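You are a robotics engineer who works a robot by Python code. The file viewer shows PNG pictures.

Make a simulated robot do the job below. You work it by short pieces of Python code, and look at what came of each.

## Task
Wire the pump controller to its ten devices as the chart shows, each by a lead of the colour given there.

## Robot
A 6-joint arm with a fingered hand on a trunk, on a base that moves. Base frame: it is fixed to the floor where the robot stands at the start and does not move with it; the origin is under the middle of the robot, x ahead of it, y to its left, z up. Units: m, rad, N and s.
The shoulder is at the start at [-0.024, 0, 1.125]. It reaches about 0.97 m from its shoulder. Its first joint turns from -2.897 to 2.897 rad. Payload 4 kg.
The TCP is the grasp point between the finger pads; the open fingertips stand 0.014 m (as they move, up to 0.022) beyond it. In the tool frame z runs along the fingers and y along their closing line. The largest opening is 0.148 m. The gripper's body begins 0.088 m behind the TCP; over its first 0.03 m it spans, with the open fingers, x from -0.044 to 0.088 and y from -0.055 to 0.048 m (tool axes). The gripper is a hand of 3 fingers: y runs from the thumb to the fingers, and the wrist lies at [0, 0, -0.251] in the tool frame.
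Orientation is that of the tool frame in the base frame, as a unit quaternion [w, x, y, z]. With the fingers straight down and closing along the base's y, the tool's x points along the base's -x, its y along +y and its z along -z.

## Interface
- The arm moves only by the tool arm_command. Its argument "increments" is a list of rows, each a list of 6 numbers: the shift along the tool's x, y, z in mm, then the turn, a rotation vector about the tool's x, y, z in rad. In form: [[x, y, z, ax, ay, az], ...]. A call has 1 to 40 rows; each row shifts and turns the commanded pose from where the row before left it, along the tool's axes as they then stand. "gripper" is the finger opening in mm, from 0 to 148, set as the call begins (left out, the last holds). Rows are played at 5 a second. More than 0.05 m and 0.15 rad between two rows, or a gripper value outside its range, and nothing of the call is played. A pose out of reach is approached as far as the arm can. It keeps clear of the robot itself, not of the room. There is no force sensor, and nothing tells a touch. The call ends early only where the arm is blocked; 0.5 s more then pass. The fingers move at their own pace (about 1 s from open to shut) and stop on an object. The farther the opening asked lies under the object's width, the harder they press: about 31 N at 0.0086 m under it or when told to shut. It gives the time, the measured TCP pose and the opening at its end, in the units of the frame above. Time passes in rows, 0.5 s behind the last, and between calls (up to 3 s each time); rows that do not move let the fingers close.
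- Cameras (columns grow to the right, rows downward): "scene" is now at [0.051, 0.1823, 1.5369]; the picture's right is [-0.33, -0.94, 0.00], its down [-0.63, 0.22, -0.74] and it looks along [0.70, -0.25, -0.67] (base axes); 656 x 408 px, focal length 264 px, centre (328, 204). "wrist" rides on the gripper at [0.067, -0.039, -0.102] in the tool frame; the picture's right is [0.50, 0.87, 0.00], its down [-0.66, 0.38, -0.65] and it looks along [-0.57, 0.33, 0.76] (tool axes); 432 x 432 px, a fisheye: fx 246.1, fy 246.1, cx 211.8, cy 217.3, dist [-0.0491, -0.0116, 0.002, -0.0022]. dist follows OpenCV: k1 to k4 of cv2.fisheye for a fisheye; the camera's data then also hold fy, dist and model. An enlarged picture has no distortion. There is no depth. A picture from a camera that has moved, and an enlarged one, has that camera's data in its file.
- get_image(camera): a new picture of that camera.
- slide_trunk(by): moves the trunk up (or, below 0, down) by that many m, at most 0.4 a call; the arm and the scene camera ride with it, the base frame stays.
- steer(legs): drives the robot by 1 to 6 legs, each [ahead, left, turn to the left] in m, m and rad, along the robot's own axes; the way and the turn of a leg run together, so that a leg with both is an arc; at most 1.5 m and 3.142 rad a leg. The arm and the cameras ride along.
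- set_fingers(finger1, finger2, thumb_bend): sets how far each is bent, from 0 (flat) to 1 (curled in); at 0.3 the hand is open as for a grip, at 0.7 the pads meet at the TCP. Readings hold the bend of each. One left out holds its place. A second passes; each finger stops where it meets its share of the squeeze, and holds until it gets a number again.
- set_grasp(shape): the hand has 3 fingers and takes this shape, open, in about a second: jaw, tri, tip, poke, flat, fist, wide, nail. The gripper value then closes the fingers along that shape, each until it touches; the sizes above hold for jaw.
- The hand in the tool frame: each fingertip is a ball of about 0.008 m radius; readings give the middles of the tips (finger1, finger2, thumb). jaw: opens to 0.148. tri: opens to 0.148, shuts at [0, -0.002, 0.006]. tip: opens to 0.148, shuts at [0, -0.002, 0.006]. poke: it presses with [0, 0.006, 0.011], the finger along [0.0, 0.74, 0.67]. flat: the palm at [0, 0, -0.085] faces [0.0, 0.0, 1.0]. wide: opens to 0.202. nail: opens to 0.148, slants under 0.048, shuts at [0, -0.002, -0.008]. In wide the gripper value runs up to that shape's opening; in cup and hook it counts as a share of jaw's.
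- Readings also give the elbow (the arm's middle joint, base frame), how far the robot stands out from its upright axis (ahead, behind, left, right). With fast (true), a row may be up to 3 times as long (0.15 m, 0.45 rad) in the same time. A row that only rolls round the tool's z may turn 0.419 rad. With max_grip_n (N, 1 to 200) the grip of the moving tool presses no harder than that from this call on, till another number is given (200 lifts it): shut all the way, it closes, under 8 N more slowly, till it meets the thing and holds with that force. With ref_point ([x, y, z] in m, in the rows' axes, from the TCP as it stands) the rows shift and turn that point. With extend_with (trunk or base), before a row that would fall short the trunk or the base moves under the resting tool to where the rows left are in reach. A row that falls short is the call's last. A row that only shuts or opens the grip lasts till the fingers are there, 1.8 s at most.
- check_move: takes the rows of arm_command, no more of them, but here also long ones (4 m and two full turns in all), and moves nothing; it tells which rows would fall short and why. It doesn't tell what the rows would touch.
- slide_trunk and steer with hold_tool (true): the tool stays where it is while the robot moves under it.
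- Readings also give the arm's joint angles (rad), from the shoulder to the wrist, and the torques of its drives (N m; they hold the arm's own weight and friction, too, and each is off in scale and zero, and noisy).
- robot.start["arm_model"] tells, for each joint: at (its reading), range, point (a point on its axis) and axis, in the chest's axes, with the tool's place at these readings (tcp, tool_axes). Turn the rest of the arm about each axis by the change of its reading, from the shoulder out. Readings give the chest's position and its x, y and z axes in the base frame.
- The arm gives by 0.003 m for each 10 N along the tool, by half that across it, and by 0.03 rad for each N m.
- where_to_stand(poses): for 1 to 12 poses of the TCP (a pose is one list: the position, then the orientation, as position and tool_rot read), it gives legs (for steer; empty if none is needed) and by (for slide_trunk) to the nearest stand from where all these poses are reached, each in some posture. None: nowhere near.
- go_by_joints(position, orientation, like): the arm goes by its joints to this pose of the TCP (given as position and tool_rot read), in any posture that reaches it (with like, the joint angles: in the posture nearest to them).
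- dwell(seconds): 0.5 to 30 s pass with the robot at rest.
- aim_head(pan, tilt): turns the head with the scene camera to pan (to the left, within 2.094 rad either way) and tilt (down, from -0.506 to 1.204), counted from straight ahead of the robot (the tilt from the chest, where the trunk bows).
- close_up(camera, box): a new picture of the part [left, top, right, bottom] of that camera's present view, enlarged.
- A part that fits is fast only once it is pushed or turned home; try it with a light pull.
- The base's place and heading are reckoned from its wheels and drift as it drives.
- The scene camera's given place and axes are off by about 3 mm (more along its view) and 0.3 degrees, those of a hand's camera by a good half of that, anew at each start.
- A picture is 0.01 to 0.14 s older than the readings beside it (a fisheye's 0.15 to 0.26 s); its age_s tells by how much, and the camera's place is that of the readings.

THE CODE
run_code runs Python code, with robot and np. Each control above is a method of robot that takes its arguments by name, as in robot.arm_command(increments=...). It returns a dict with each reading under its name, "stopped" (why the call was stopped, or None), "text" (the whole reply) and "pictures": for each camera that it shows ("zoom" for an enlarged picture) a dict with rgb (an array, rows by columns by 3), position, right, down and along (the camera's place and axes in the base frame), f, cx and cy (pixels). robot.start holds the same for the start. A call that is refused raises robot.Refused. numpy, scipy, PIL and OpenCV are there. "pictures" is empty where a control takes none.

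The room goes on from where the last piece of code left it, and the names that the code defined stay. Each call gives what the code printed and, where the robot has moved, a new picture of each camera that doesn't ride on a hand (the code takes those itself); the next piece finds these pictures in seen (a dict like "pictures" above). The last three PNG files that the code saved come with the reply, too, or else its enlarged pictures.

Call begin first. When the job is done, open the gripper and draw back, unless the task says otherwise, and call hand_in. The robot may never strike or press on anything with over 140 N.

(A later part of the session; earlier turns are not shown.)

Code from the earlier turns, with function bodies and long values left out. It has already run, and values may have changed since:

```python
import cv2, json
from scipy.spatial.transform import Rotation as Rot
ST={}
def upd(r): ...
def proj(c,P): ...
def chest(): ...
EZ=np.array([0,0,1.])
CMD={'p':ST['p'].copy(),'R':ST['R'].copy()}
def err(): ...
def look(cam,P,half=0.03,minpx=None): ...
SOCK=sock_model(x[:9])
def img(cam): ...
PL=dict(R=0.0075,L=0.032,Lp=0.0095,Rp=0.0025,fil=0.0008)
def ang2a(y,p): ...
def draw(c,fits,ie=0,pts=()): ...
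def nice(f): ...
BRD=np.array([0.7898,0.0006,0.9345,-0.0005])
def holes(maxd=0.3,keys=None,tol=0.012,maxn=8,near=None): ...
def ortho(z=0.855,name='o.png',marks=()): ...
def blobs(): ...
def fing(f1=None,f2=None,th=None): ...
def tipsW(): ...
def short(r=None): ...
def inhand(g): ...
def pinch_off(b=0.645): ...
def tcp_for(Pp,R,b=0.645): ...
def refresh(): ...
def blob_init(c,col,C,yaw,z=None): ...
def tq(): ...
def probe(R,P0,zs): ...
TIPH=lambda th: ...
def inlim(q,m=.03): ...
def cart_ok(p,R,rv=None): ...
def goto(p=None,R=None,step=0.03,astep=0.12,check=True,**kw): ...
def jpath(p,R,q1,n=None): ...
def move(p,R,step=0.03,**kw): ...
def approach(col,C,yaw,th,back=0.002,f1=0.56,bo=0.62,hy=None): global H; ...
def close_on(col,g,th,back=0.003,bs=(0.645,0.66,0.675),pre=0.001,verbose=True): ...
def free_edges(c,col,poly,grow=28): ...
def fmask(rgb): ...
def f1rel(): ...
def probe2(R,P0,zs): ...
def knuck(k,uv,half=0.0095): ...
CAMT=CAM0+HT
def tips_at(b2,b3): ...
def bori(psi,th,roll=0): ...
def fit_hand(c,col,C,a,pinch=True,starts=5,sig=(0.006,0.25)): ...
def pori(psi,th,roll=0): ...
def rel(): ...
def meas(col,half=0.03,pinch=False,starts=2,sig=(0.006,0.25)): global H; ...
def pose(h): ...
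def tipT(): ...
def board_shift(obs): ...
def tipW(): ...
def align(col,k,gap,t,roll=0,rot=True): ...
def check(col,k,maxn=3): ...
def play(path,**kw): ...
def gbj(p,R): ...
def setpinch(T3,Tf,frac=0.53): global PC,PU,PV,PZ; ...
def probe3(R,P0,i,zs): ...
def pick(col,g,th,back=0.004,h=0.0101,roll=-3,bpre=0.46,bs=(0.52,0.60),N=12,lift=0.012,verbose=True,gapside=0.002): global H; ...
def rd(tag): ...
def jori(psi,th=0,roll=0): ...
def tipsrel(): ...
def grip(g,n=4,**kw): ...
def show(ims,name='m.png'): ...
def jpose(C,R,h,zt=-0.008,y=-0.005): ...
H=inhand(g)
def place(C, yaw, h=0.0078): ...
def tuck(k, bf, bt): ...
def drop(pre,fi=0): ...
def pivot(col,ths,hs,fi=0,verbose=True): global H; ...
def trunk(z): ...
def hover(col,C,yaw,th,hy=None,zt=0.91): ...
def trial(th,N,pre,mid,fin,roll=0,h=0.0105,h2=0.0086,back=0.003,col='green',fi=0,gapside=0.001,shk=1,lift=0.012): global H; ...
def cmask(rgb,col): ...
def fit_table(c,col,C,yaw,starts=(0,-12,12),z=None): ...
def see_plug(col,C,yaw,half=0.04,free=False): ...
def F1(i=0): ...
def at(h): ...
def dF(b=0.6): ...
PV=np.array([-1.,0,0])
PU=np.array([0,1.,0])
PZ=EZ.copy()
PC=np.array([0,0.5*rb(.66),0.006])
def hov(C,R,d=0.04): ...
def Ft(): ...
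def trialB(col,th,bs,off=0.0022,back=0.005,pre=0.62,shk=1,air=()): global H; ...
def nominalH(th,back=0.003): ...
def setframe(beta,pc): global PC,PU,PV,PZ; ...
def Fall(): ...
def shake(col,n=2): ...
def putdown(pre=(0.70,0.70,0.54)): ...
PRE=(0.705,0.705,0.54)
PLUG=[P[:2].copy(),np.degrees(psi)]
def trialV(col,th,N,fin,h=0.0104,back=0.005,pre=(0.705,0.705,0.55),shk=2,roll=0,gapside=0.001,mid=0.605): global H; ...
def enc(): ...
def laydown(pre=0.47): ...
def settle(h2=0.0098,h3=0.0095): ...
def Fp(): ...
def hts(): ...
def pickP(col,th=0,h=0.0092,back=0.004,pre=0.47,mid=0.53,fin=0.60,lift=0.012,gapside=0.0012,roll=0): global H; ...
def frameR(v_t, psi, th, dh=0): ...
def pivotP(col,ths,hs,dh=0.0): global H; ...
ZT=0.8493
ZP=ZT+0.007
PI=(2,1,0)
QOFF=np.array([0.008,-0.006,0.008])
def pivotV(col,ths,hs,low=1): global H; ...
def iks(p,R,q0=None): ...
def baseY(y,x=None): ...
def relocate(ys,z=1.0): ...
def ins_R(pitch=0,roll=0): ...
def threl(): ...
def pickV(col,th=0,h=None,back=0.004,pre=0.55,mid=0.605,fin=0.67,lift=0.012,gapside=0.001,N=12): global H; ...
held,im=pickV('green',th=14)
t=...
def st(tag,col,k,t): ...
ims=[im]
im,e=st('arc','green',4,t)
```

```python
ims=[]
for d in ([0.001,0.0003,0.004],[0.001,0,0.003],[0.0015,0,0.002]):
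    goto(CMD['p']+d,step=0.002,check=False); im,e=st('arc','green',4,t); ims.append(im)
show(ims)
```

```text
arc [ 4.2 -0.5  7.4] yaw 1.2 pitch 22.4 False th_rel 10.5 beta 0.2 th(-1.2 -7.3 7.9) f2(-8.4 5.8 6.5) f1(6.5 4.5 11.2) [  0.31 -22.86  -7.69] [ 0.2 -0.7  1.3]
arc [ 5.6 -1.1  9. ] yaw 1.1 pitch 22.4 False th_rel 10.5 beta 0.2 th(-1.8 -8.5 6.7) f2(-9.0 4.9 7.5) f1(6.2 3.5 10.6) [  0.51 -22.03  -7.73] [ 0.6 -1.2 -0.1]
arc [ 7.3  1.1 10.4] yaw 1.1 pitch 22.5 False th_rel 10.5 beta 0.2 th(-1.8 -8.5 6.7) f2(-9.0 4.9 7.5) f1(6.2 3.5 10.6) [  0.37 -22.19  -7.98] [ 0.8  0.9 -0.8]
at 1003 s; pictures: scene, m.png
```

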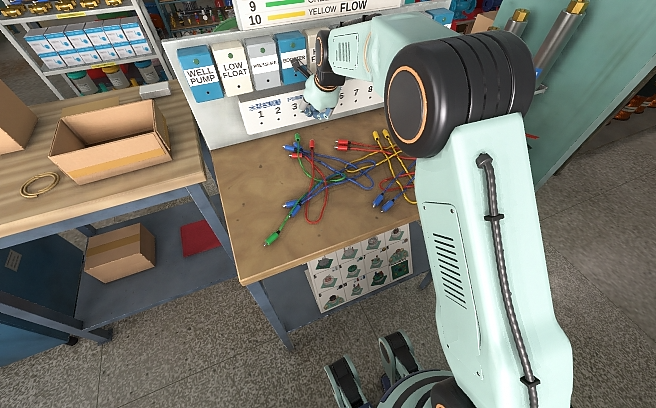

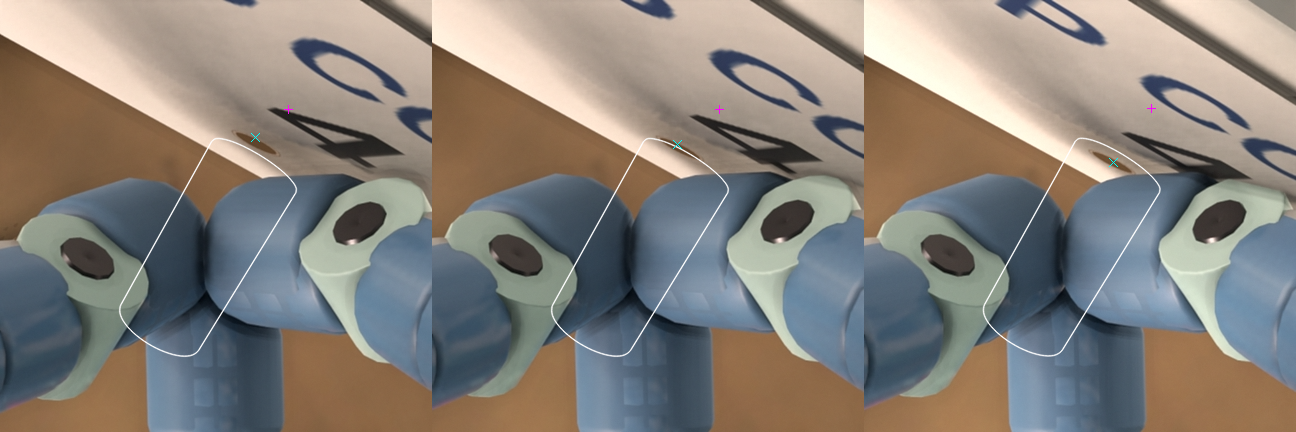

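```python
goto(CMD['p']+np.array([-0.10,0,0.05]))
import inspect
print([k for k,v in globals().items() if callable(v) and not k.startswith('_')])
print(ST['p'],np.round(ST['q'],2))
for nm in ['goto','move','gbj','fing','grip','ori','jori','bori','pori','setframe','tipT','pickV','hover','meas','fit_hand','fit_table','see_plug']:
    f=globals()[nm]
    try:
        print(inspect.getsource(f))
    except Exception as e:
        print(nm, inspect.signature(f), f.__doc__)
```

```text
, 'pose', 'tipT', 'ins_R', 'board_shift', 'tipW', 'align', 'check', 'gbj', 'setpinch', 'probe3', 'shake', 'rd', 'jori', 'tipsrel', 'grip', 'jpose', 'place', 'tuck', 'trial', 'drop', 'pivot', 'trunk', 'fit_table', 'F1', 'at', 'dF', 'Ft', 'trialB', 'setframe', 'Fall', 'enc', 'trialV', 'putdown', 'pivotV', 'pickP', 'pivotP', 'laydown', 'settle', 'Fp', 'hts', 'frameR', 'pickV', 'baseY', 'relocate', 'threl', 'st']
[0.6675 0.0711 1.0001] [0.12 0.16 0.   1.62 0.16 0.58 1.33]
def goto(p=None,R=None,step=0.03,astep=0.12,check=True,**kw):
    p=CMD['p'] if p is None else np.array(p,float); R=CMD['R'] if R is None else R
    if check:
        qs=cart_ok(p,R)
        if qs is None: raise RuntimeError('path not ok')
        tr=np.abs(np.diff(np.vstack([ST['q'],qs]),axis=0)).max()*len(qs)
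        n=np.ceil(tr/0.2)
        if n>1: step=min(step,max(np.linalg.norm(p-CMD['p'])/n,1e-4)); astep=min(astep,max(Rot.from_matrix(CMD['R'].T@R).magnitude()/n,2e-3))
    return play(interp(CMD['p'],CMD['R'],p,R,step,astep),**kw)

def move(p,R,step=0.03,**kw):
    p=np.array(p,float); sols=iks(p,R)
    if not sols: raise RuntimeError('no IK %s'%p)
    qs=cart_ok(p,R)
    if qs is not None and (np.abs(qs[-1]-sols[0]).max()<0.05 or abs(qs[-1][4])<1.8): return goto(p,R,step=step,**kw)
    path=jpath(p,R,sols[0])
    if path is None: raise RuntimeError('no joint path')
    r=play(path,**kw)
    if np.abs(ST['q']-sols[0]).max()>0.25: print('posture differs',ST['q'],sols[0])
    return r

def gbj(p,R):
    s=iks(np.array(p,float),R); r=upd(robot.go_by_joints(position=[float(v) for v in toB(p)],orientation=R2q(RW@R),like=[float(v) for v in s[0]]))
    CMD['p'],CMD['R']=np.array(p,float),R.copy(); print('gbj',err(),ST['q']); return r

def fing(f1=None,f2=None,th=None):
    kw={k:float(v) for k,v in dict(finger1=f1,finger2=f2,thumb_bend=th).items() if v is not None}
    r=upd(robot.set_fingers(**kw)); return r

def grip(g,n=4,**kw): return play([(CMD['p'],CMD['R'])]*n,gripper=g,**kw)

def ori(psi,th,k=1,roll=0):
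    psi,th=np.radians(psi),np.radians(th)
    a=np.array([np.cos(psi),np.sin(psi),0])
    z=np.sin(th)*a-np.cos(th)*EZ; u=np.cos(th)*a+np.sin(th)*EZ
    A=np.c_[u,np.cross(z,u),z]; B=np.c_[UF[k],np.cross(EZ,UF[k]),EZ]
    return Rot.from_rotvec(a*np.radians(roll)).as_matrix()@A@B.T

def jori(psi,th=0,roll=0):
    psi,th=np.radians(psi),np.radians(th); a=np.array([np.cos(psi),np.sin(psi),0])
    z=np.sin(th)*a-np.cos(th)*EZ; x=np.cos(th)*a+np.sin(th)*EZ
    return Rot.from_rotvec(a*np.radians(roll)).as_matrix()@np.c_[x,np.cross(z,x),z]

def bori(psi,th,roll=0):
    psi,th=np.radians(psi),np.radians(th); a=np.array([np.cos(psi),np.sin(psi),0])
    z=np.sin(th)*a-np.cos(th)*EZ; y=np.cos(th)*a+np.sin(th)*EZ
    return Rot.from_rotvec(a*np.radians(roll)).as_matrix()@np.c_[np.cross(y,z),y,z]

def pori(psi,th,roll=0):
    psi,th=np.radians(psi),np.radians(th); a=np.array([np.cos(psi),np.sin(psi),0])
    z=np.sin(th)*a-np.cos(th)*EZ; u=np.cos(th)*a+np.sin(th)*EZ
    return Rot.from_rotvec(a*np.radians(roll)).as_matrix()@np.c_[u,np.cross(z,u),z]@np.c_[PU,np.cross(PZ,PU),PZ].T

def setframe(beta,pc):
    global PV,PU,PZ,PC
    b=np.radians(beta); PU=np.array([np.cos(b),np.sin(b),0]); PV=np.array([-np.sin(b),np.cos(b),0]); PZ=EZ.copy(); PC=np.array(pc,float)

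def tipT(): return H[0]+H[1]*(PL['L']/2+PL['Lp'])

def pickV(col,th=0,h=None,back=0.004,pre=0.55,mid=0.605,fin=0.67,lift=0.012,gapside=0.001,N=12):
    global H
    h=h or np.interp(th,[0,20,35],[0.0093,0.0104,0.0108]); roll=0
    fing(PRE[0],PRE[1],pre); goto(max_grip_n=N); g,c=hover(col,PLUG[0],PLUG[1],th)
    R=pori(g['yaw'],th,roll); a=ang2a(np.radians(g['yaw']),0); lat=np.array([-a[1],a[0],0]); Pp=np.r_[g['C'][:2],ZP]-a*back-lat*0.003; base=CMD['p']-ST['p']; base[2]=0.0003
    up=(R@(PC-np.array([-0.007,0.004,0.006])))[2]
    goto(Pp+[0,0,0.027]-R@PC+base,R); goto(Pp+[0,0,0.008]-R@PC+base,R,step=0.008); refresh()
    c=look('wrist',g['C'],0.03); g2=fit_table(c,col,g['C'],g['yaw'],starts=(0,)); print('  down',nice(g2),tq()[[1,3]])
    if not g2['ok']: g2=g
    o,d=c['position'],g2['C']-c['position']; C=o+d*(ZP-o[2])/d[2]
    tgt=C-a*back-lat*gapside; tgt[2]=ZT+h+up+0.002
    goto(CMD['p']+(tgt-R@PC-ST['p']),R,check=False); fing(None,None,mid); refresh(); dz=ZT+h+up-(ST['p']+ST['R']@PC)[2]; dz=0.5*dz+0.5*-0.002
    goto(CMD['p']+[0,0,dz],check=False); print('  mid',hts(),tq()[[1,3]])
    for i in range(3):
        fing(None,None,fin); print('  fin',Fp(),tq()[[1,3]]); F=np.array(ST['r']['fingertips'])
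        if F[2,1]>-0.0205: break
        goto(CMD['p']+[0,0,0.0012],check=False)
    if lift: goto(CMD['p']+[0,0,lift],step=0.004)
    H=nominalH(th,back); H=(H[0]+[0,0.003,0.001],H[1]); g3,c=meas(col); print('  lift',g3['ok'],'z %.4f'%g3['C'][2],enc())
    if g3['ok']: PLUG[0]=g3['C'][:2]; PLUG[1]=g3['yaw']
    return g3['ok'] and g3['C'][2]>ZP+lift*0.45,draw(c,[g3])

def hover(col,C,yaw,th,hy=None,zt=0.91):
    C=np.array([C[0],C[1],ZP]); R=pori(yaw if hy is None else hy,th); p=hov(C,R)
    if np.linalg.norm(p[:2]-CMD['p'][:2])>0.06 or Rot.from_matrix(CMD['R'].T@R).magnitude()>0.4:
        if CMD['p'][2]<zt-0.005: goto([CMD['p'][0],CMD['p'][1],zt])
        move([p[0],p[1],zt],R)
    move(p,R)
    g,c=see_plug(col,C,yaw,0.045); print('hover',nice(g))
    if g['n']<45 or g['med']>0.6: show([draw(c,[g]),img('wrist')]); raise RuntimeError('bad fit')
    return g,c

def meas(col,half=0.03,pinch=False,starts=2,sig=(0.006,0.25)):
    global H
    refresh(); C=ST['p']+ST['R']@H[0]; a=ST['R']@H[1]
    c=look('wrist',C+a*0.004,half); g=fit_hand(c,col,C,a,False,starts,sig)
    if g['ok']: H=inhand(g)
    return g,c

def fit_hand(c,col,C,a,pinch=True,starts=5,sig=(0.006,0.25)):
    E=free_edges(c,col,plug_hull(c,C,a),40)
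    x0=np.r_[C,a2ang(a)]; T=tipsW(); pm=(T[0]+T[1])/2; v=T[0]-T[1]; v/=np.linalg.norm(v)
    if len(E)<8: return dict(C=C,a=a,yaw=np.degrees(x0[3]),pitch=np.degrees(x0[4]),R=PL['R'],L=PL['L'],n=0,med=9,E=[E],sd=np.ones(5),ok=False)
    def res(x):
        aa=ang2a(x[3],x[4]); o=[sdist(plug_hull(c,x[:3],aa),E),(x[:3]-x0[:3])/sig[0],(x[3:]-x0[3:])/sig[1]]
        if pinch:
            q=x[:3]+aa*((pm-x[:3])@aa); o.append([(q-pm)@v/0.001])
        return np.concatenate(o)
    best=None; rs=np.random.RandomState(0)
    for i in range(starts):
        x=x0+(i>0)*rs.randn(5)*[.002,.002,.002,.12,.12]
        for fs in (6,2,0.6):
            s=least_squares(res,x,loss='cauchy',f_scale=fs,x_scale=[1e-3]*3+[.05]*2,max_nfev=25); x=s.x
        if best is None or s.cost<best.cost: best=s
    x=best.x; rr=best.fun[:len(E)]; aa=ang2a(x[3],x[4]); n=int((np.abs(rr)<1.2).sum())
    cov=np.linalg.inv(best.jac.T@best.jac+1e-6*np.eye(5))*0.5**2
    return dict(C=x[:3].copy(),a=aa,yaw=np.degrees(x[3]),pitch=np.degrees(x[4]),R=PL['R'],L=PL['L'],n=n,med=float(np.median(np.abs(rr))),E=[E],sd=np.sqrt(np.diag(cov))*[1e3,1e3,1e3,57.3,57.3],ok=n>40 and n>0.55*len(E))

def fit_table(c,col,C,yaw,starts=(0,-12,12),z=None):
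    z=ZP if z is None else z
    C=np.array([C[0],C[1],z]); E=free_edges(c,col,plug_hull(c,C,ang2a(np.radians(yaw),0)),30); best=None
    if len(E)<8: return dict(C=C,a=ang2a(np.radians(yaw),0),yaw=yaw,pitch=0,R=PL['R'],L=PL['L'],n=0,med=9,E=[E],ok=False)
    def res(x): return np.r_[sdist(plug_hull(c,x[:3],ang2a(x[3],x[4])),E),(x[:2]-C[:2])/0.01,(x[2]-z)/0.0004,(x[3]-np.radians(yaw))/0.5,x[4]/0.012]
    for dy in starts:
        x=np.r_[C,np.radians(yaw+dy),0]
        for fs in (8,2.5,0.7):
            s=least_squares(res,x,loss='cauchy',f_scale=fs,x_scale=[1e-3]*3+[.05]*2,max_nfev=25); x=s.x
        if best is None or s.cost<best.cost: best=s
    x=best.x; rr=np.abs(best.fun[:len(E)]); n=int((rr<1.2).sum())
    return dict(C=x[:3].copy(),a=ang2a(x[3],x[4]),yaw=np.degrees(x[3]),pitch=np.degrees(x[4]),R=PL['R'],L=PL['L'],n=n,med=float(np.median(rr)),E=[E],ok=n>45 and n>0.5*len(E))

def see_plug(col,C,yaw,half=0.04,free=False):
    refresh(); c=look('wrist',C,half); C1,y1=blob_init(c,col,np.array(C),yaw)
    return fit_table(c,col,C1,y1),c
at 1004 s; pictures: scene
```

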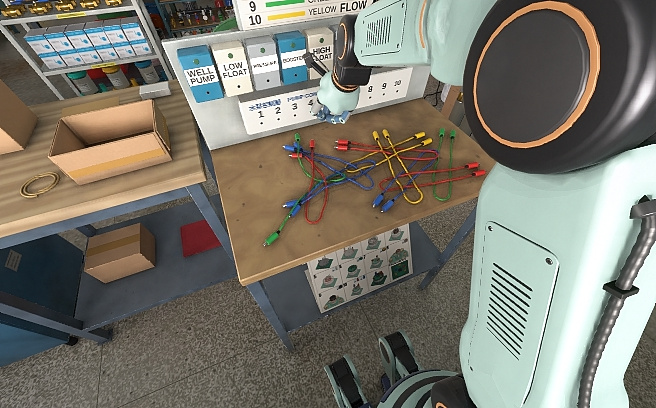

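```python
goto(max_grip_n=12)
fing(0.3,0.3,0.3)
for b in [0.0,0.1,0.2,0.3,0.4,0.5,0.55,0.6,0.65,0.7,0.75,0.8,0.9,1.0]:
    fing(b); F=np.array(ST['r']['fingertips'])*1e3
    print(b,np.round(F[0],1),'r %.1f'%(F[0,:2]@[0.866,0.5]),'| f2',np.round(F[1],1),'th',np.round(F[2],1))
fing(0.3,0.3,0.3);fing(0.3,0.3,0.3)
```

```text
0.0 [61.2 34.7  8.7] r 70.3 | f2 [-63.9  35.9   8.9] th [  0.3 -79.6   7.2]
0.1 [89.6 50.9 -5.7] r 103.0 | f2 [-70.7  40.6   5.8] th [ -0.4 -81.8   6.2]
0.2 [81.  46.8 -0.1] r 93.5 | f2 [-70.7  40.6   5.8] th [ -0.4 -81.8   6.2]
0.3 [71.1 41.4  5.8] r 82.3 | f2 [-70.7  40.6   5.8] th [ -0.4 -81.8   6.2]
0.4 [68.8 40.3  5.8] r 79.7 | f2 [-70.7  40.6   5.8] th [ -0.4 -81.8   6.2]
0.5 [48.7 28.2  9.7] r 56.3 | f2 [-70.7  40.6   5.8] th [ -0.4 -81.8   6.2]
0.55 [32.4 17.9  7.2] r 37.0 | f2 [-70.7  40.6   5.8] th [ -0.1 -83.7   6.5]
0.6 [23.7 13.   5.8] r 27.0 | f2 [-70.7  40.6   5.8] th [ -0.1 -83.7   6.5]
0.65 [15.4  8.9  5.4] r 17.8 | f2 [-70.7  40.6   5.8] th [ -0.6 -86.    5.4]
0.7 [7.3 4.4 6.4] r 8.5 | f2 [-70.7  40.6   5.8] th [ -0.6 -86.    5.4]
0.75 [0.1 0.9 0.2] r 0.5 | f2 [-70.7  40.6   5.8] th [  0.3 -87.5   5.1]
0.8 [-5.8 -3.9 -8. ] r -7.0 | f2 [-70.7  40.6   5.8] th [  0.3 -87.5   5.1]
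0.9 [-15.2  -7.1 -21. ] r -16.7 | f2 [-70.7  40.6   5.8] th [  0.3 -88.2   4.7]
1.0 [-18.9 -10.9 -37.4] r -21.8 | f2 [-70.7  40.6   5.8] th [  0.1 -86.5   4.2]
at 1024 s; pictures: scene
```

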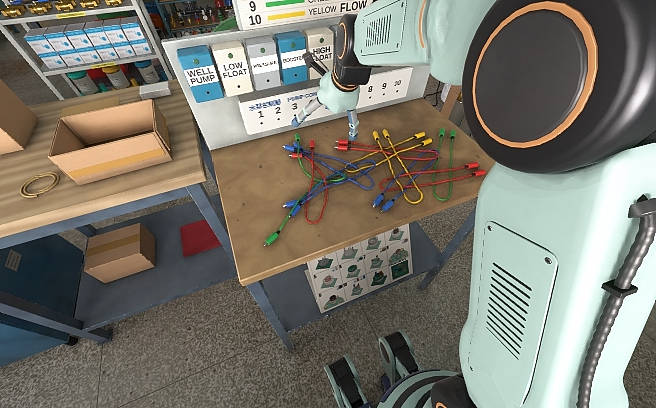

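```python
for b in [0.0,0.05,0.1,0.2,0.4,0.45,0.5]:
    fing(b); upd(robot.dwell(seconds=1.0)); F=np.array(ST['r']['fingertips'])*1e3
    print(b,np.round(F[0],1),'r %.1f'%(F[0,:2]@[0.866,0.5]),'| f2',np.round(F[1],1),'th',np.round(F[2],1))
print(ST['r']['text'])
print(PL,QOFF,CAMT,PRE,PI)
```

```text
0.0 [79.2 45.7  1. ] r 91.4 | f2 [-70.7  40.6   5.8] th [ -0.2 -84.    6. ]
0.05 [ 99.2  57.5 -15. ] r 114.7 | f2 [-70.7  40.6   5.8] th [  0.1 -85.1   4.2]
0.1 [90.9 52.  -8.3] r 104.7 | f2 [-70.7  40.6   5.8] th [  0.1 -85.1   4.2]
0.2 [81.6 46.7 -0.5] r 94.0 | f2 [-70.7  40.6   5.8] th [ -0.1 -82.4   6.3]
0.4 [61.9 34.1  6.4] r 70.7 | f2 [-70.7  40.6   5.8] th [ -0.1 -82.4   6.3]
0.45 [48.  27.3  6.1] r 55.2 | f2 [-70.7  40.6   5.8] th [  0.2 -82.8   6. ]
0.5 [39.1 22.4  6.3] r 45.1 | f2 [-70.7  40.6   5.8] th [  0.7 -84.6   5.7]
time_s: 1039.4
position: [0.7512, 0.2727, 1.0004]
tool_rot: [-0.077, 0.921, 0.267, 0.273]
finger_gap: 0.0982
shape: fingers
bend: [0.5, 0.3, 0.3]
fingertips: [[0.0391, 0.0224, 0.0063], [-0.0707, 0.0406, 0.0058], [0.0007, -0.0846, 0.0057]]
joint angles: [0.119, 0.166, 0.0, 1.616, 0.162, 0.59, 1.332]
joint torques: [0.49, -16.9, 0.22, -7.78, 0.19, -0.51, 0.1]
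elbow: [0.3321, 0.0676, 1.3139]
trunk travel left (down, up): [-0.126, 0.191]
robot x, y, heading: [0.2119, 0.007, 0.542]
stands out: [0.651, 0.317, 0.355, 0.26]
chest position: [0.1555, -0.027, 0.9861]
chest axes: [[0.8381, 0.5058, -0.2041], [-0.5167, 0.8562, 0.0], [0.1747, 0.1054, 0.979]]
head pan, tilt: [-0.4, 0.899]
{'R': 0.00702, 'L': 0.03, 'Lp': 0.009, 'Rp': 0.0025, 'fil': 0.0004} [ 0.008 -0.006  0.008] [ 0.068  -0.0395 -0.1027] (0.705, 0.705, 0.54) (2, 1, 0)
at 1039 s; pictures: scene
```

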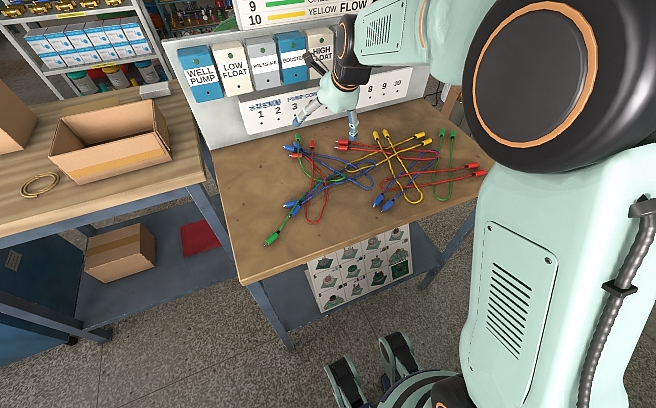

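```python
fing(0.6,0.6,0.6)
goto([0.55,0.07,1.05]); baseY(-0.03)
relocate([0.12,-0.12])
gbj([0.45,-0.3,1.12],pori(-20,10)); upd(robot.aim_head(pan=-0.25,tilt=0.9))
ortho(); L=blobs()
```

```text
base [ 0.0691 -0.0325] 0.0020000000000000018
board [0.7901 0.0019 0.935  0.0034] 0.47 [3, 4, 'BOOSTER', 2, 'HIGH FLOAT', 8, 7, 'FLOW', 'DRAIN VALVE', 6]
gbj (array([-0.9336, -0.126 ,  0.6   ]), array([-0.105 , -0.1143,  0.0639])) [0.721 0.023 0.    1.417 0.195 1.381 1.203]
red [0.744 0.095] -20 1135
red [0.714 0.005] 59 1551
red [0.713 0.165] 176 748
red [0.69  0.019] 53 1595
red [ 0.476 -0.294] -92 1333
red [ 0.445 -0.29 ] -89 1288
blue [0.751 0.166] 43 1109
blue [0.543 0.23 ] 101 676
blue [0.518 0.222] 130 797
blue [0.468 0.018] 127 996
blue [0.444 0.004] 115 1006
green [0.795 0.128] -14 759
green [ 0.639 -0.313] -42 920
green [ 0.617 -0.337] -45 981
green [0.463 0.299] 118 1142
yellow [ 0.706 -0.106] -16 1128
yellow [ 0.703 -0.14 ] -14 1064
yellow [ 0.652 -0.237] -77 1493
yellow [ 0.615 -0.239] -74 1394
at 1052 s; pictures: scene, o.png
```

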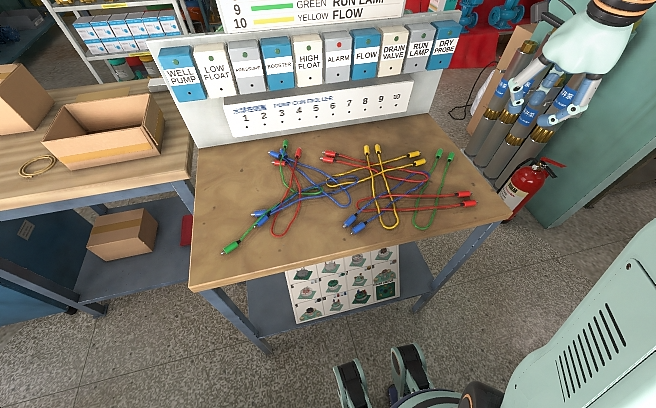

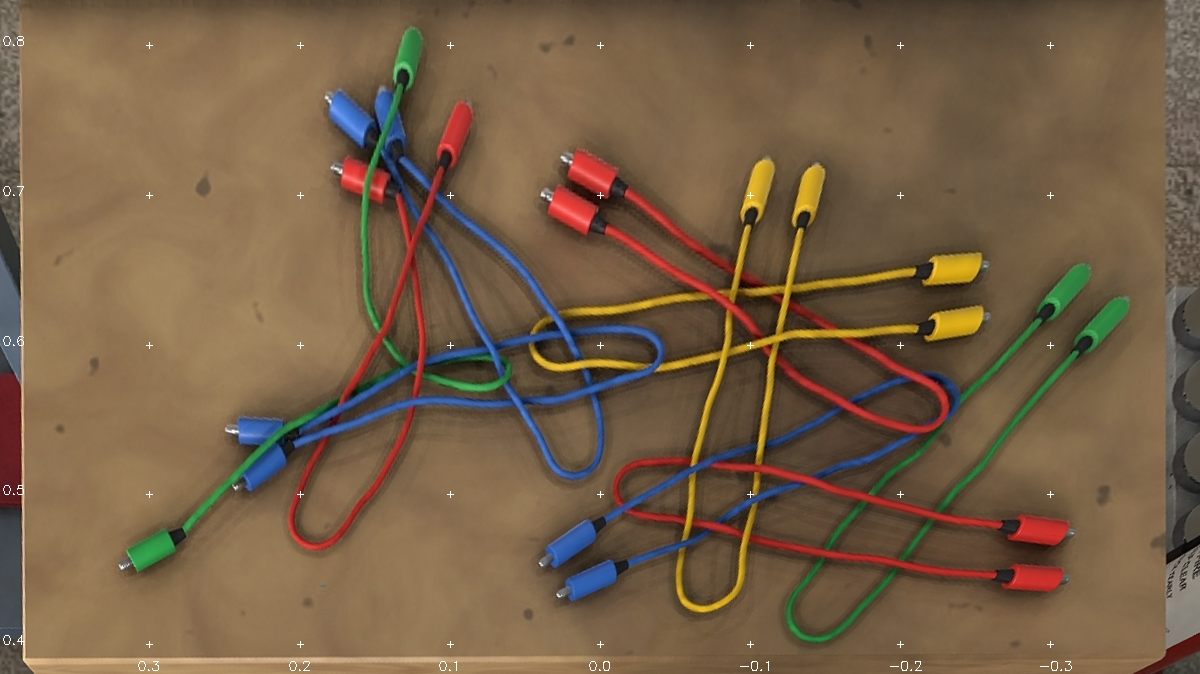

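```python
def useB():
    global PI,QOFF
    setframe(210,[-0.0068,-0.0039,0.006]); PI=(2,1); QOFF=np.array([0.010,-0.002,0.006])
def useV():
    global PI,QOFF
    setframe(0,[0,-0.0095,0.006]); PI=(2,1,0); QOFF=np.array([0.008,-0.006,0.008])
useB()
goto(max_grip_n=12)
fing(0.0,0.62,0.62); upd(robot.dwell(seconds=3)); print(Fall())
PLUG=[np.array([0.706,-0.106]),-12]
gbj([0.62,-0.106,0.96],pori(-12,10))
g,c=hover('yellow',PLUG[0],PLUG[1],10)
print(Fall(),hts(),(tipsW()[0,2]-ZT)*1e3,ST['q'])
show([draw(c,[g]),img('wrist'),look('scene',ST['p']+[0,0,0.04],0.15)])
```

```text
[ 97.6  56.  -14.  -20.1  11.8   6.   -0.4 -21.9   5.7]
gbj (array([ 0.8842,  1.1798, -0.2   ]), array([-0.0607,  0.2087,  0.1104])) [ 0.134  0.295  0.     1.422  0.016  1.049 -2.019]
hover C [ 0.6995 -0.1045  0.8573] yaw -16.3 pitch -0.3 n 153 med 0.12
[ 97.6  56.  -14.  -20.1  11.8   6.   -0.4 -21.9   5.7] [46.1 45.9] 44.13721148694305 [ 0.131  0.527  0.     1.199  0.016  1.038 -2.016]
at 1062 s; pictures: scene, m.png
```

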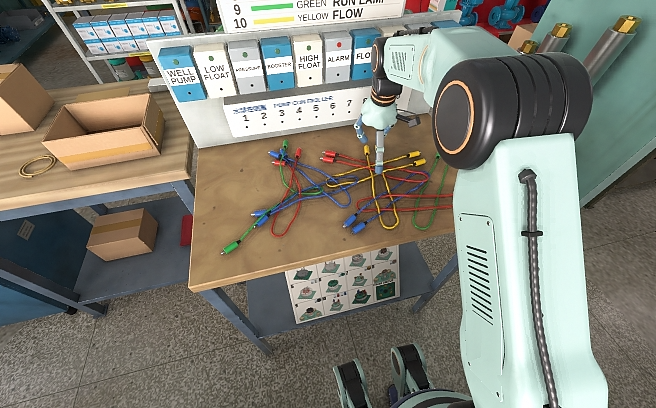

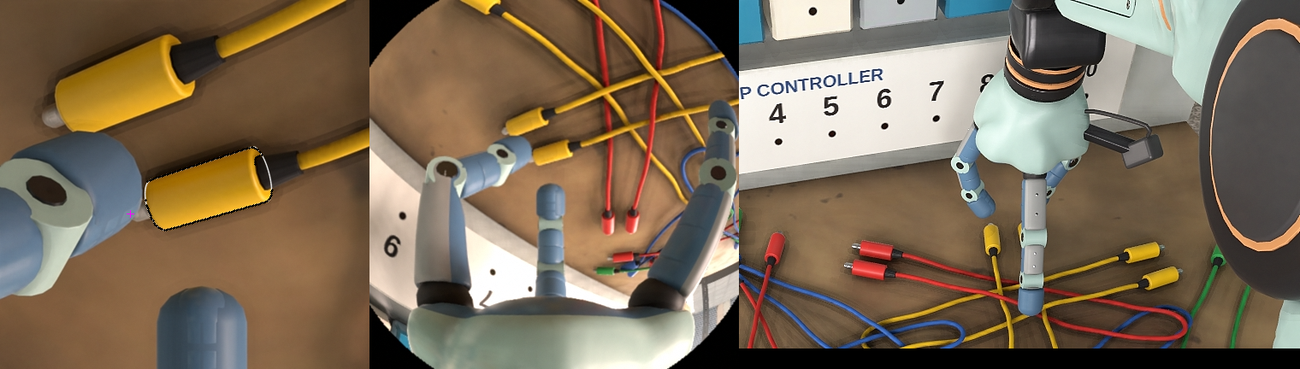

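```python
def downB(col,g,th=7,h=0.0090,back=0.005,mid=0.645,fin=0.68,lift=0.012):
    global H
    R=pori(g['yaw'],th); a=ang2a(np.radians(g['yaw']),0); Pp=np.r_[g['C'][:2],ZP]-a*back; base=CMD['p']-ST['p']; base[2]=0.0003
    goto(Pp+[0,0,0.027]-R@PC+base,R); goto(Pp+[0,0,0.008]-R@PC+base,R,step=0.008); refresh()
    c=look('wrist',g['C'],0.03); g2=fit_table(c,col,g['C'],g['yaw'],starts=(0,)); print('  down',nice(g2),tq()[[1,3]])
    if not g2['ok']: g2=g
    o,d=c['position'],g2['C']-c['position']; C=o+d*(ZP-o[2])/d[2]
    tgt=C-a*back; tgt[2]=ZT+h+0.0018
    goto(CMD['p']+(tgt-R@PC-ST['p']),R,check=False); fing(None,mid,mid); refresh(); dz=ZT+h-(tipsW()[1:,2].mean()); dz=0.5*dz+0.5*-0.0018
    goto(CMD['p']+[0,0,dz],check=False); print('  mid',Fp(),hts(),tq()[[1,3]])
    fing(None,fin,fin); print('  fin',Fp(),hts(),tq()[[1,3]])
    if lift: goto(CMD['p']+[0,0,lift],step=0.004)
    F=np.array(ST['r']['fingertips'])[list(PI)]; H=nominalH(th,back); H=(H[0]+F.mean(0)-PC,H[1]); g3,c=meas(col); print('  lift',g3['ok'],'z %.4f'%g3['C'][2],enc(),Fp())
    if g3['ok']: PLUG[0]=g3['C'][:2]; PLUG[1]=g3['yaw']
    return g3['ok'] and g3['C'][2]>ZP+lift*0.45,draw(c,[g3])
ok,im=downB('yellow',g); ims=[im]
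for i in range(3):
    upd(robot.dwell(seconds=2)); g3,c=meas('yellow'); print(g3['ok'],enc(),Fp())
ims.append(draw(c,[g3])); ims.append(look('scene',ST['p'],0.05)); show(ims)
```

```text
down C [ 0.699  -0.1047  0.8573] yaw -16.3 pitch -0.6 n 138 med 0.11 [-23.74  -7.09]
  mid [  0.3 -19.7   5.3 -16.3   9.2   4.9] [10.5 10.9] [-20.97  -5.45]
  fin [ -0.3 -17.3   7.2 -11.2   5.9   6.9] [9.5 9.6] [-17.98  -4.39]
  lift True z 0.8643 th_rel 5.5 beta -154.9 th(-4.8 15.2 3.1) f2(-5.7 -11.3 4.6) [  0.1 -18.    7.8 -10.5   6.3   6. ]
True th_rel 3.9 beta -156.0 th(-5.0 14.8 4.0) f2(-5.3 -11.5 4.1) [  0.1 -18.    7.8 -10.3   6.1   7.5]
True th_rel 3.8 beta -156.0 th(-4.8 14.7 3.7) f2(-5.1 -11.6 3.8) [  0.1 -18.    7.8 -10.3   6.1   7.5]
True th_rel 4.1 beta -156.1 th(-4.9 14.6 3.8) f2(-5.1 -11.6 3.8) [  0.1 -18.    7.8 -10.3   6.1   7.5]
at 1076 s; pictures: scene, m.png
```

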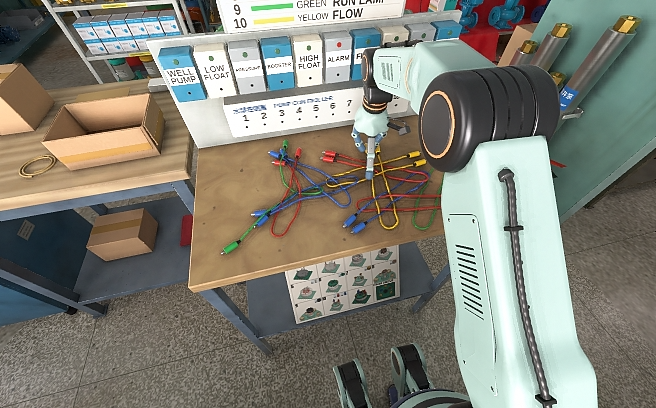

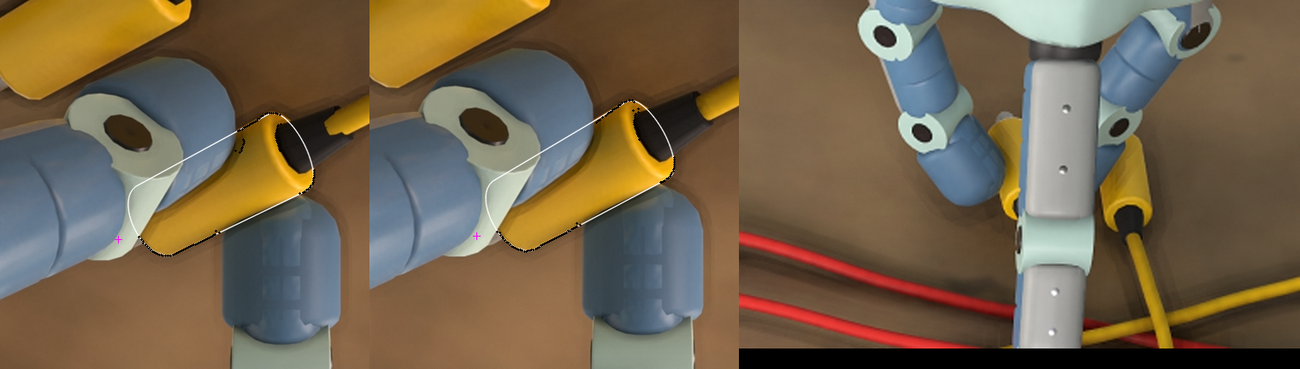

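```python
goto(CMD['p']-[0,0,0.0105],step=0.004); print(hts())
fing(None,0.62,0.62); goto(CMD['p']+[0,0,0.02])
g,c=hover('yellow',PLUG[0],PLUG[1],6)
ok,im=downB('yellow',g,th=6,back=0.0095); ims=[im]
upd(robot.dwell(seconds=2)); g3,c=meas('yellow'); print(g3['ok'],enc(),Fp())
ims.append(draw(c,[g3])); show(ims)
```

```text
[9.9 9.5]
hover C [ 0.698  -0.1045  0.8576] yaw -14.3 pitch 0.1 n 128 med 0.03
  down C [ 0.703  -0.1017  0.8496] yaw -16.4 pitch 3.2 n 111 med 0.08 [-23.8   -6.95]
  mid [  0.  -19.3   6.3 -16.2  10.4   6.5] [9.6 9.3] [-22.33  -6.03]
  fin [ -0.5 -11.2   5.2 -15.2  10.2   6.7] [11.4 10.2] [-20.55  -5.69]
  lift True z 0.8682 th_rel -8.4 beta -135.2 th(-6.3 16.2 4.5) f2(-11.9 -11.4 3.6) [  0.3 -13.3   6.1 -15.2  10.2   6.7]
False th_rel -8.4 beta -135.2 th(-8.0 13.8 5.2) f2(-11.7 -13.1 3.1) [ -0.1 -10.3   5.5 -16.6  11.3   7.2]
at 1088 s; pictures: scene, m.png
```

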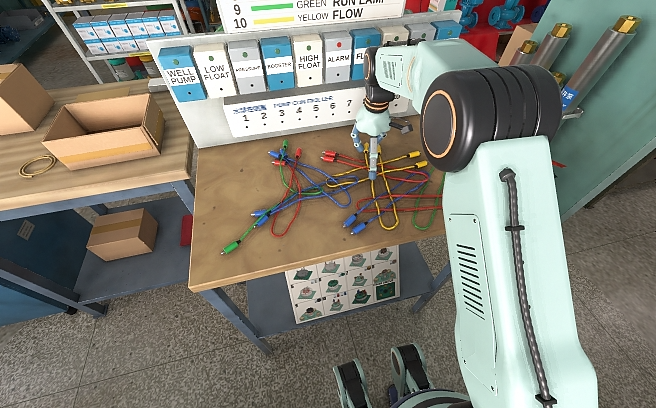

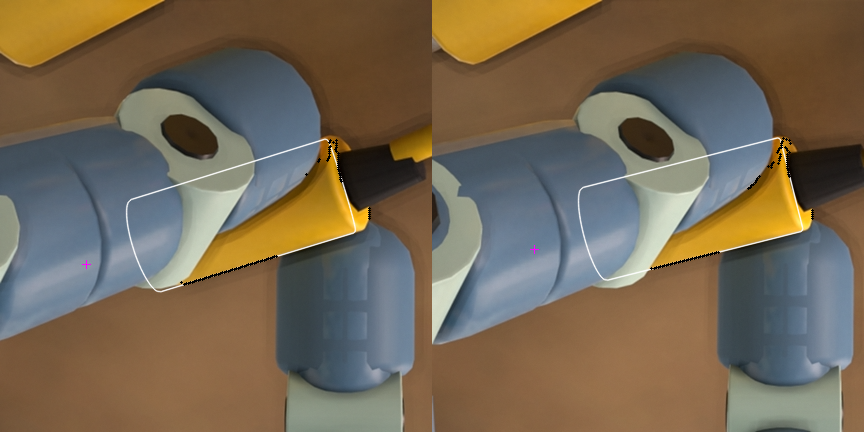

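```python
goto(CMD['p']-[0,0,0.0105],step=0.004); print(hts())
fing(None,0.62,0.61); goto(CMD['p']+[0,0,0.02])
def pickB(col,th=6,h=0.0095,back=0.006,b2=0.685,pre=0.585,mid=0.625,fin=0.70,lift=0.012,gapside=0.0008,N=8):
    global H
    fing(0.0,b2,pre); goto(max_grip_n=N); g,c=hover(col,PLUG[0],PLUG[1],th)
    f2=np.array(ST['r']['fingertips'])[1]; pc=f2+PV*0.0135
    R=pori(g['yaw'],th); a=ang2a(np.radians(g['yaw']),0); lat=R@PV; Pp=np.r_[g['C'][:2],ZP]-a*back; base=CMD['p']-ST['p']; base[2]=0.0003
    goto(Pp-lat*0.003+[0,0,0.027]-R@pc+base,R); goto(Pp-lat*0.003+[0,0,0.009]-R@pc+base,R,step=0.008); refresh()
    c=look('wrist',g['C'],0.03); g2=fit_table(c,col,g['C'],g['yaw'],starts=(0,)); print('  down',nice(g2),tq()[[1,3]])
    if not g2['ok'] or np.linalg.norm(g2['C']-g['C'])>0.003: g2=g
    o,d=c['position'],g2['C']-c['position']; C=o+d*(ZP-o[2])/d[2]
    tgt=C-a*back-lat*gapside; tgt[2]=ZT+h+0.002
    goto(CMD['p']+(tgt-R@pc-ST['p']),R,check=False); fing(None,None,mid); refresh(); dz=ZT+h-(tipsW()[1:,2].mean()); dz=0.5*dz+0.5*-0.002
    goto(CMD['p']+[0,0,dz],check=False); print('  mid',Fp(),hts(),tq()[[1,3]])
    fing(None,None,fin); print('  fin',Fp(),hts(),tq()[[1,3]])
    if lift: goto(CMD['p']+[0,0,lift],step=0.004)
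    F=np.array(ST['r']['fingertips'])[list(PI)]; H=nominalH(th,back); H=(H[0]+F.mean(0)-PC,H[1]); g3,c=meas(col); print('  lift',g3['ok'],'z %.4f'%g3['C'][2],enc(),Fp())
    if g3['ok']: PLUG[0]=g3['C'][:2]; PLUG[1]=g3['yaw']
    return g3['ok'] and g3['C'][2]>ZP+lift*0.45,draw(c,[g3])
PLUG[0]=np.array([0.70,-0.103]); PLUG[1]=-8
ok,im=pickB('yellow'); ims=[im]
for i in range(2):
    upd(robot.dwell(seconds=1.5)); g3,c=meas('yellow'); print(g3['ok'],enc(),Fp())
ims.append(draw(c,[g3])); show(ims)
```

```text
[11.   9.7]
hover C [ 0.6991 -0.1049  0.8584] yaw -19.8 pitch -0.2 n 165 med 0.06
  down C [ 0.6988 -0.1049  0.8555] yaw -20.4 pitch 0.1 n 160 med 0.10 [-23.97  -7.05]
  mid [ -0.2 -23.    6.2 -10.    6.    6.2] [9.6 9. ] [-22.37  -6.64]
  fin [  0.1 -16.8  10.5  -8.1   7.6   6.7] [ 9.3 12.5] [-18.93  -4.57]
  lift True z 0.8634 th_rel 2.2 beta -145.8 th(-0.6 14.5 3.6) f2(-4.7 -10.0 6.1) [ -0.4 -15.3   9.4 -10.9   7.3   6.8]
True th_rel 2.2 beta -145.5 th(-0.3 14.8 3.7) f2(-4.5 -9.8 6.2) [ -0.4 -15.3   9.4 -10.9   7.3   6.8]
True th_rel 2.6 beta -145.8 th(-0.5 14.8 3.8) f2(-4.6 -9.8 6.3) [ -0.4 -15.3   9.4 -10.9   7.3   6.8]
at 1103 s; pictures: scene, m.png
```

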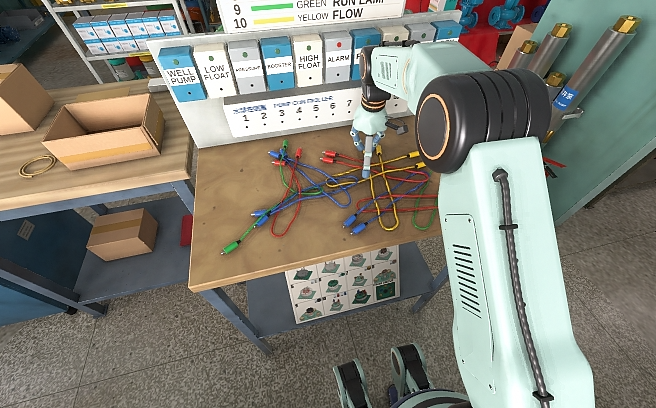

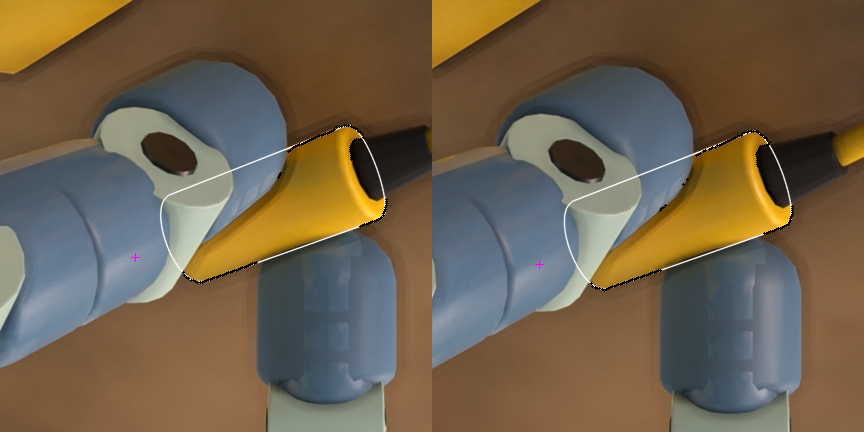

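```python
def tipWd(): return ST['p']+ST['R']@tipT()
def tocmd(P,R): return P-R@tipT()
k=5; n=ang2a(BRD[3],0)
goto(CMD['p']+[-0.0,0.0,0.03],step=0.012)
R=ins_R(10); goto(tocmd(SOCK[k]-n*0.04,R),R,step=0.02)
g3,c=meas('yellow'); print(g3['ok'],enc(),Fp())
ob=holes(near=SOCK[k],maxn=4); t,res=board_shift(ob); print([o[0] for o in ob],t*1e3,res)
show([draw(c,[g3]),img('wrist'),look('scene',SOCK[k]+[-0.03,0,0.03],0.08)])
```

```text
False th_rel 2.6 beta -145.8 th(-5.8 8.9 6.0) f2(-3.6 -7.4 7.1) [  0.6  -7.5   7.  -10.4   4.7   6. ]
[4, 6, 3] [0.9886 2.8001 2.4731] [np.float64(0.16), np.float64(0.58), np.float64(0.45)]
at 1106 s; pictures: scene, m.png
```

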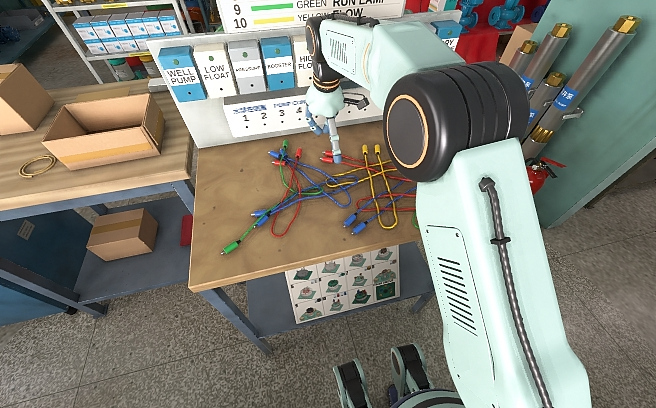

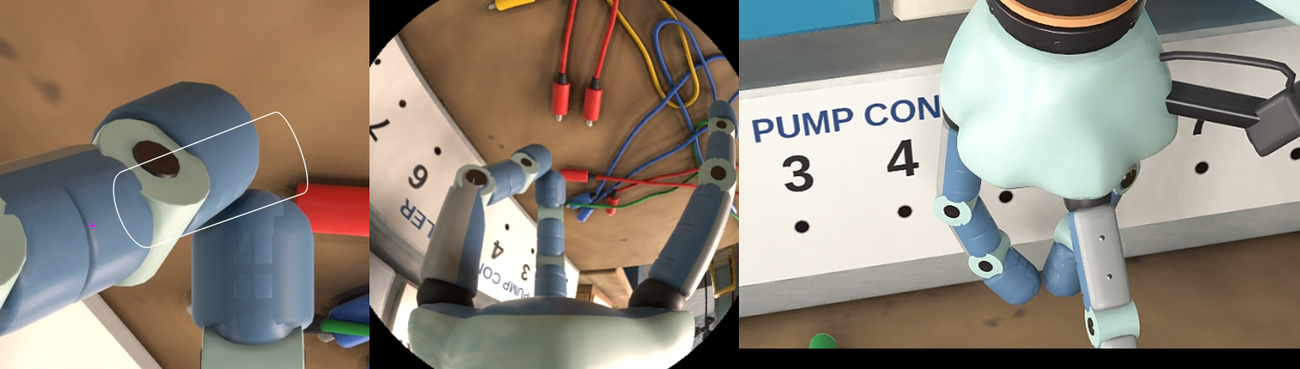

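```python
goto(CMD['p']+[-0.08,0,0.03]); useV(); fing(0.705,0.705,0.55)
print(chest()[0], robot.start['arm_model'])
for roll in (40,-40):
    R=pori(90,45,roll); print('roll',roll,'z',R[:,2])
for dx in (0,0.1,0.2):
  for dy in (0,0.15,-0.15):
    out=[]
    for th,roll in ((10,0),(10,40),(35,40),(60,40)):
        R=pori(90,th,roll); s=iks(np.array([0.39+dx,-0.03+dy,0.865]),R); out.append(np.round(s[0],2) if s else None)
    print(dx,dy,out)
```

```text
[ 0.0017 -0.0314  0.9851] {'at': [0.20473, -0.13387, 0.0, 1.38823, 0.02688, 1.75563, -1.76767], 'range': [[-2.86234, 2.86234], [-1.46608, 2.05949], [0.0, 0.0], [0.03491, 2.56563], [-2.86234, 2.86234], [-2.00713, 2.00713], [-3.00197, 3.00197]], 'point': [[0.03, 0.0, -0.1675], [0.03, 0.0, 0.0], [0.0153, 0.003, 0.1113], [0.018, 0.0025, 0.3761], [0.1093, -0.0165, 0.4467], [0.328, -0.0619, 0.5198], [0.3374, -0.0619, 0.4504]], 'axis': [[0.0, 0.0, -1.0], [0.2034, 0.9791, 0.0], [0.0, 0.0, 0.0], [0.2034, 0.9791, 0.0], [0.9305, -0.1933, 0.3111], [0.1951, 0.9804, 0.0256], [0.1336, -0.0007, -0.991]], 'slides': [False, False, False, False, False, False, False], 'tcp': [0.3615, -0.0621, 0.2713], 'tool_axes': [[-0.991, 0.0011, -0.1336], [0.0012, 1.0, -0.0006], [0.1336, -0.0007, -0.991]]}
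roll 40 z [-0.4545  0.7071 -0.5417]
roll -40 z [ 0.4545  0.7071 -0.5417]
0 0 [array([ 0.13, -0.04,  0.  ,  2.23,  0.29,  0.78, -0.34]), array([ 0.09,  0.4 ,  0.  ,  1.73,  0.13,  1.52, -0.08]), array([ 0.3 ,  0.44,  0.  ,  1.78,  0.45,  1.56, -0.29]), array([ 0.46,  0.54,  0.  ,  1.87,  0.74,  1.65, -0.49])]
0 0.15 [array([-0.32,  0.  ,  0.  ,  2.19,  0.16,  0.7 ,  0.19]), array([-0.21,  0.42,  0.  ,  1.69,  0.27,  1.48,  0.17]), array([-0.01,  0.4 ,  0.  ,  1.86,  0.63,  1.41, -0.1 ]), array([ 0.15,  0.45,  0.  ,  2.03,  0.97,  1.45, -0.41])]
0 -0.15 [array([ 0.54,  0.09,  0.  ,  2.09,  0.33,  0.9 , -0.75]), array([ 0.38,  0.48,  0.  ,  1.6 , -0.01,  1.58, -0.33]), array([ 0.56,  0.59,  0.  ,  1.53,  0.29,  1.74, -0.46]), array([ 0.7 ,  0.71,  0.  ,  1.53,  0.56,  1.88, -0.53])]
0.1 0 [array([ 0.1 ,  0.18,  0.  ,  1.91,  0.25,  0.88, -0.26]), array([ 0.07,  0.63,  0.  ,  1.28,  0.14,  1.73, -0.04]), array([ 0.25,  0.65,  0.  ,  1.35,  0.49,  1.73, -0.16]), array([ 0.39,  0.7 ,  0.  ,  1.49,  0.81,  1.76, -0.3 ])]
0.1 0.15 [array([-0.25,  0.21,  0.  ,  1.87,  0.16,  0.83,  0.14]), array([-0.18,  0.66,  0.  ,  1.23,  0.26,  1.7 ,  0.2 ]), array([-0.01,  0.61,  0.  ,  1.44,  0.62,  1.58,  0.02]), array([ 0.13,  0.61,  0.  ,  1.65,  0.98,  1.55, -0.23])]
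0.1 -0.15 [array([ 0.43,  0.28,  0.  ,  1.77,  0.29,  1.  , -0.59]), array([ 0.32,  0.72,  0.  ,  1.12,  0.02,  1.82, -0.27]), array([ 0.48,  0.82,  0.  ,  1.05,  0.37,  1.95, -0.3 ]), None]
0.2 0 [array([ 0.08,  0.41,  0.  ,  1.51,  0.22,  1.04, -0.2 ]), None, None, array([ 0.33,  0.95,  0.  ,  0.95,  0.91,  1.91, -0.03])]
0.2 0.15 [array([-0.2 ,  0.44,  0.  ,  1.47,  0.15,  1.  ,  0.12]), None, array([-0.01,  0.92,  0.  ,  0.8 ,  0.64,  1.84,  0.21]), array([0.11, 0.84, 0.  , 1.17, 1.  , 1.68, 0.  ])]
0.2 -0.15 [array([ 0.36,  0.5 ,  0.  ,  1.37,  0.26,  1.15, -0.46]), None, None, None]
at 1108 s; pictures: scene
```

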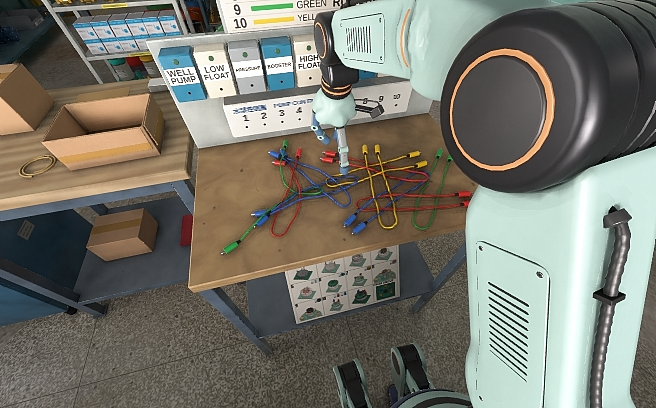

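```python
for dx in (0,0.1):
  for dy in (0,0.15,0.3,-0.15,-0.3):
    out=[]
    for th,roll in ((10,0),(10,-40),(35,-40),(60,-40)):
        R=pori(90,th,roll); s=iks(np.array([0.39+dx,-0.03+dy,0.865]),R); out.append(np.round(s[0][[0,1,3,4,5,6]],2).tolist() if s else None)
    print(dx,dy,out)
gbj([0.43,0.0,0.93],pori(0,0))
c=refresh()
def edge_pts(c,ys,x0=0.388,half=0.015):
    out=[]
    for y in ys:
        z=look('wrist',[x0,y,ZT],0.03)
        xs=np.arange(x0-half,x0+half,0.0001); prof=[]
        for yy in y+np.linspace(-0.012,0.012,13):
            uv=(proj(z,np.c_[xs,np.full(len(xs),yy),np.full(len(xs),ZT)])-.5).astype(np.float32)
            prof.append(cv2.remap(z['rgb'].astype(np.float32),uv[None,:,0],uv[None,:,1],cv2.INTER_LINEAR)[0])
        p=np.median(prof,0); s=(p[:,0]-p[:,2]); gr=cv2.GaussianBlur(np.gradient(s)[None],(0,0),3)[0]; i=np.argmax(gr)
        out.append((xs[i],y,gr[i],z))
    return out
E=edge_pts(c,[-0.08,-0.05,0.04,0.07]); print([np.round(e[:3],4) for e in E]); show([c]+[e[3] for e in E])
```

```text
0 0 [[0.13, -0.04, 2.23, 0.29, 0.78, -0.34], None, None, [0.67, 0.37, 2.34, 1.22, 1.38, -2.11]]
0 0.15 [[-0.32, 0.0, 2.19, 0.16, 0.7, 0.19], None, None, None]
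0 0.3 [[-0.67, 0.18, 1.97, 0.02, 0.72, 0.64], [-0.96, 0.1, 2.39, -1.76, 0.57, 2.44], None, [-0.29, 0.27, 2.53, -0.97, -1.04, 0.9]]
0 -0.15 [[0.54, 0.09, 2.09, 0.33, 0.9, -0.75], None, [0.94, 0.26, 2.27, 1.18, 1.19, -2.06], [0.93, 0.55, 1.98, 0.99, 1.58, -2.01]]
0 -0.3 [[0.82, 0.32, 1.78, 0.31, 1.05, -0.99], [1.09, 0.26, 2.17, 1.27, 0.93, -2.1], [1.12, 0.52, 1.83, 1.0, 1.38, -1.95], [1.08, 0.8, 1.47, 0.89, 1.82, -1.87]]
0.1 0 [[0.1, 0.18, 1.91, 0.25, 0.88, -0.26], [0.15, -0.02, 2.46, -1.03, -0.34, 0.9], [0.43, 0.18, 2.32, 1.53, 0.91, -1.94], [0.53, 0.46, 2.06, 1.31, 1.37, -1.91]]
0.1 0.15 [[-0.25, 0.21, 1.87, 0.16, 0.83, 0.14], [-0.37, 0.02, 2.42, 0.52, -0.24, -0.28], [-0.02, 0.11, 2.41, 1.98, 0.65, -2.05], [0.18, 0.36, 2.24, 1.62, 1.17, -1.97]]
0.1 0.3 [[-0.55, 0.36, 1.66, 0.06, 0.86, 0.5], [-0.74, 0.2, 2.17, -1.76, 0.42, 2.25], [-0.47, 0.19, 2.3, -0.56, -0.43, 0.81], [-0.22, 0.37, 2.22, 1.98, 0.97, -2.02]]
0.1 -0.15 [[0.43, 0.28, 1.77, 0.29, 1.0, -0.59], [0.61, 0.11, 2.3, 1.57, 0.62, -2.01], [0.76, 0.35, 2.05, 1.25, 1.13, -1.88], [0.78, 0.64, 1.73, 1.11, 1.58, -1.82]]
0.1 -0.3 [[0.68, 0.48, 1.46, 0.29, 1.17, -0.81], [0.89, 0.34, 1.97, 1.28, 0.83, -1.9], [0.96, 0.6, 1.62, 1.07, 1.34, -1.77], [0.95, 0.91, 1.18, 1.02, 1.83, -1.65]]
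gbj (array([ 0.6159,  0.0416, -0.1   ]), array([ 0.0492, -0.2514, -0.0346])) [-0.087 -0.061  0.     2.028 -0.019  0.967  1.669]
[array([ 0.3925, -0.08  ,  3.9175]), array([ 0.3925, -0.05  ,  4.9589]), array([0.4  , 0.04 , 9.787]), array([0.3923, 0.07  , 6.995 ])]
at 1112 s; pictures: scene, m.png
```

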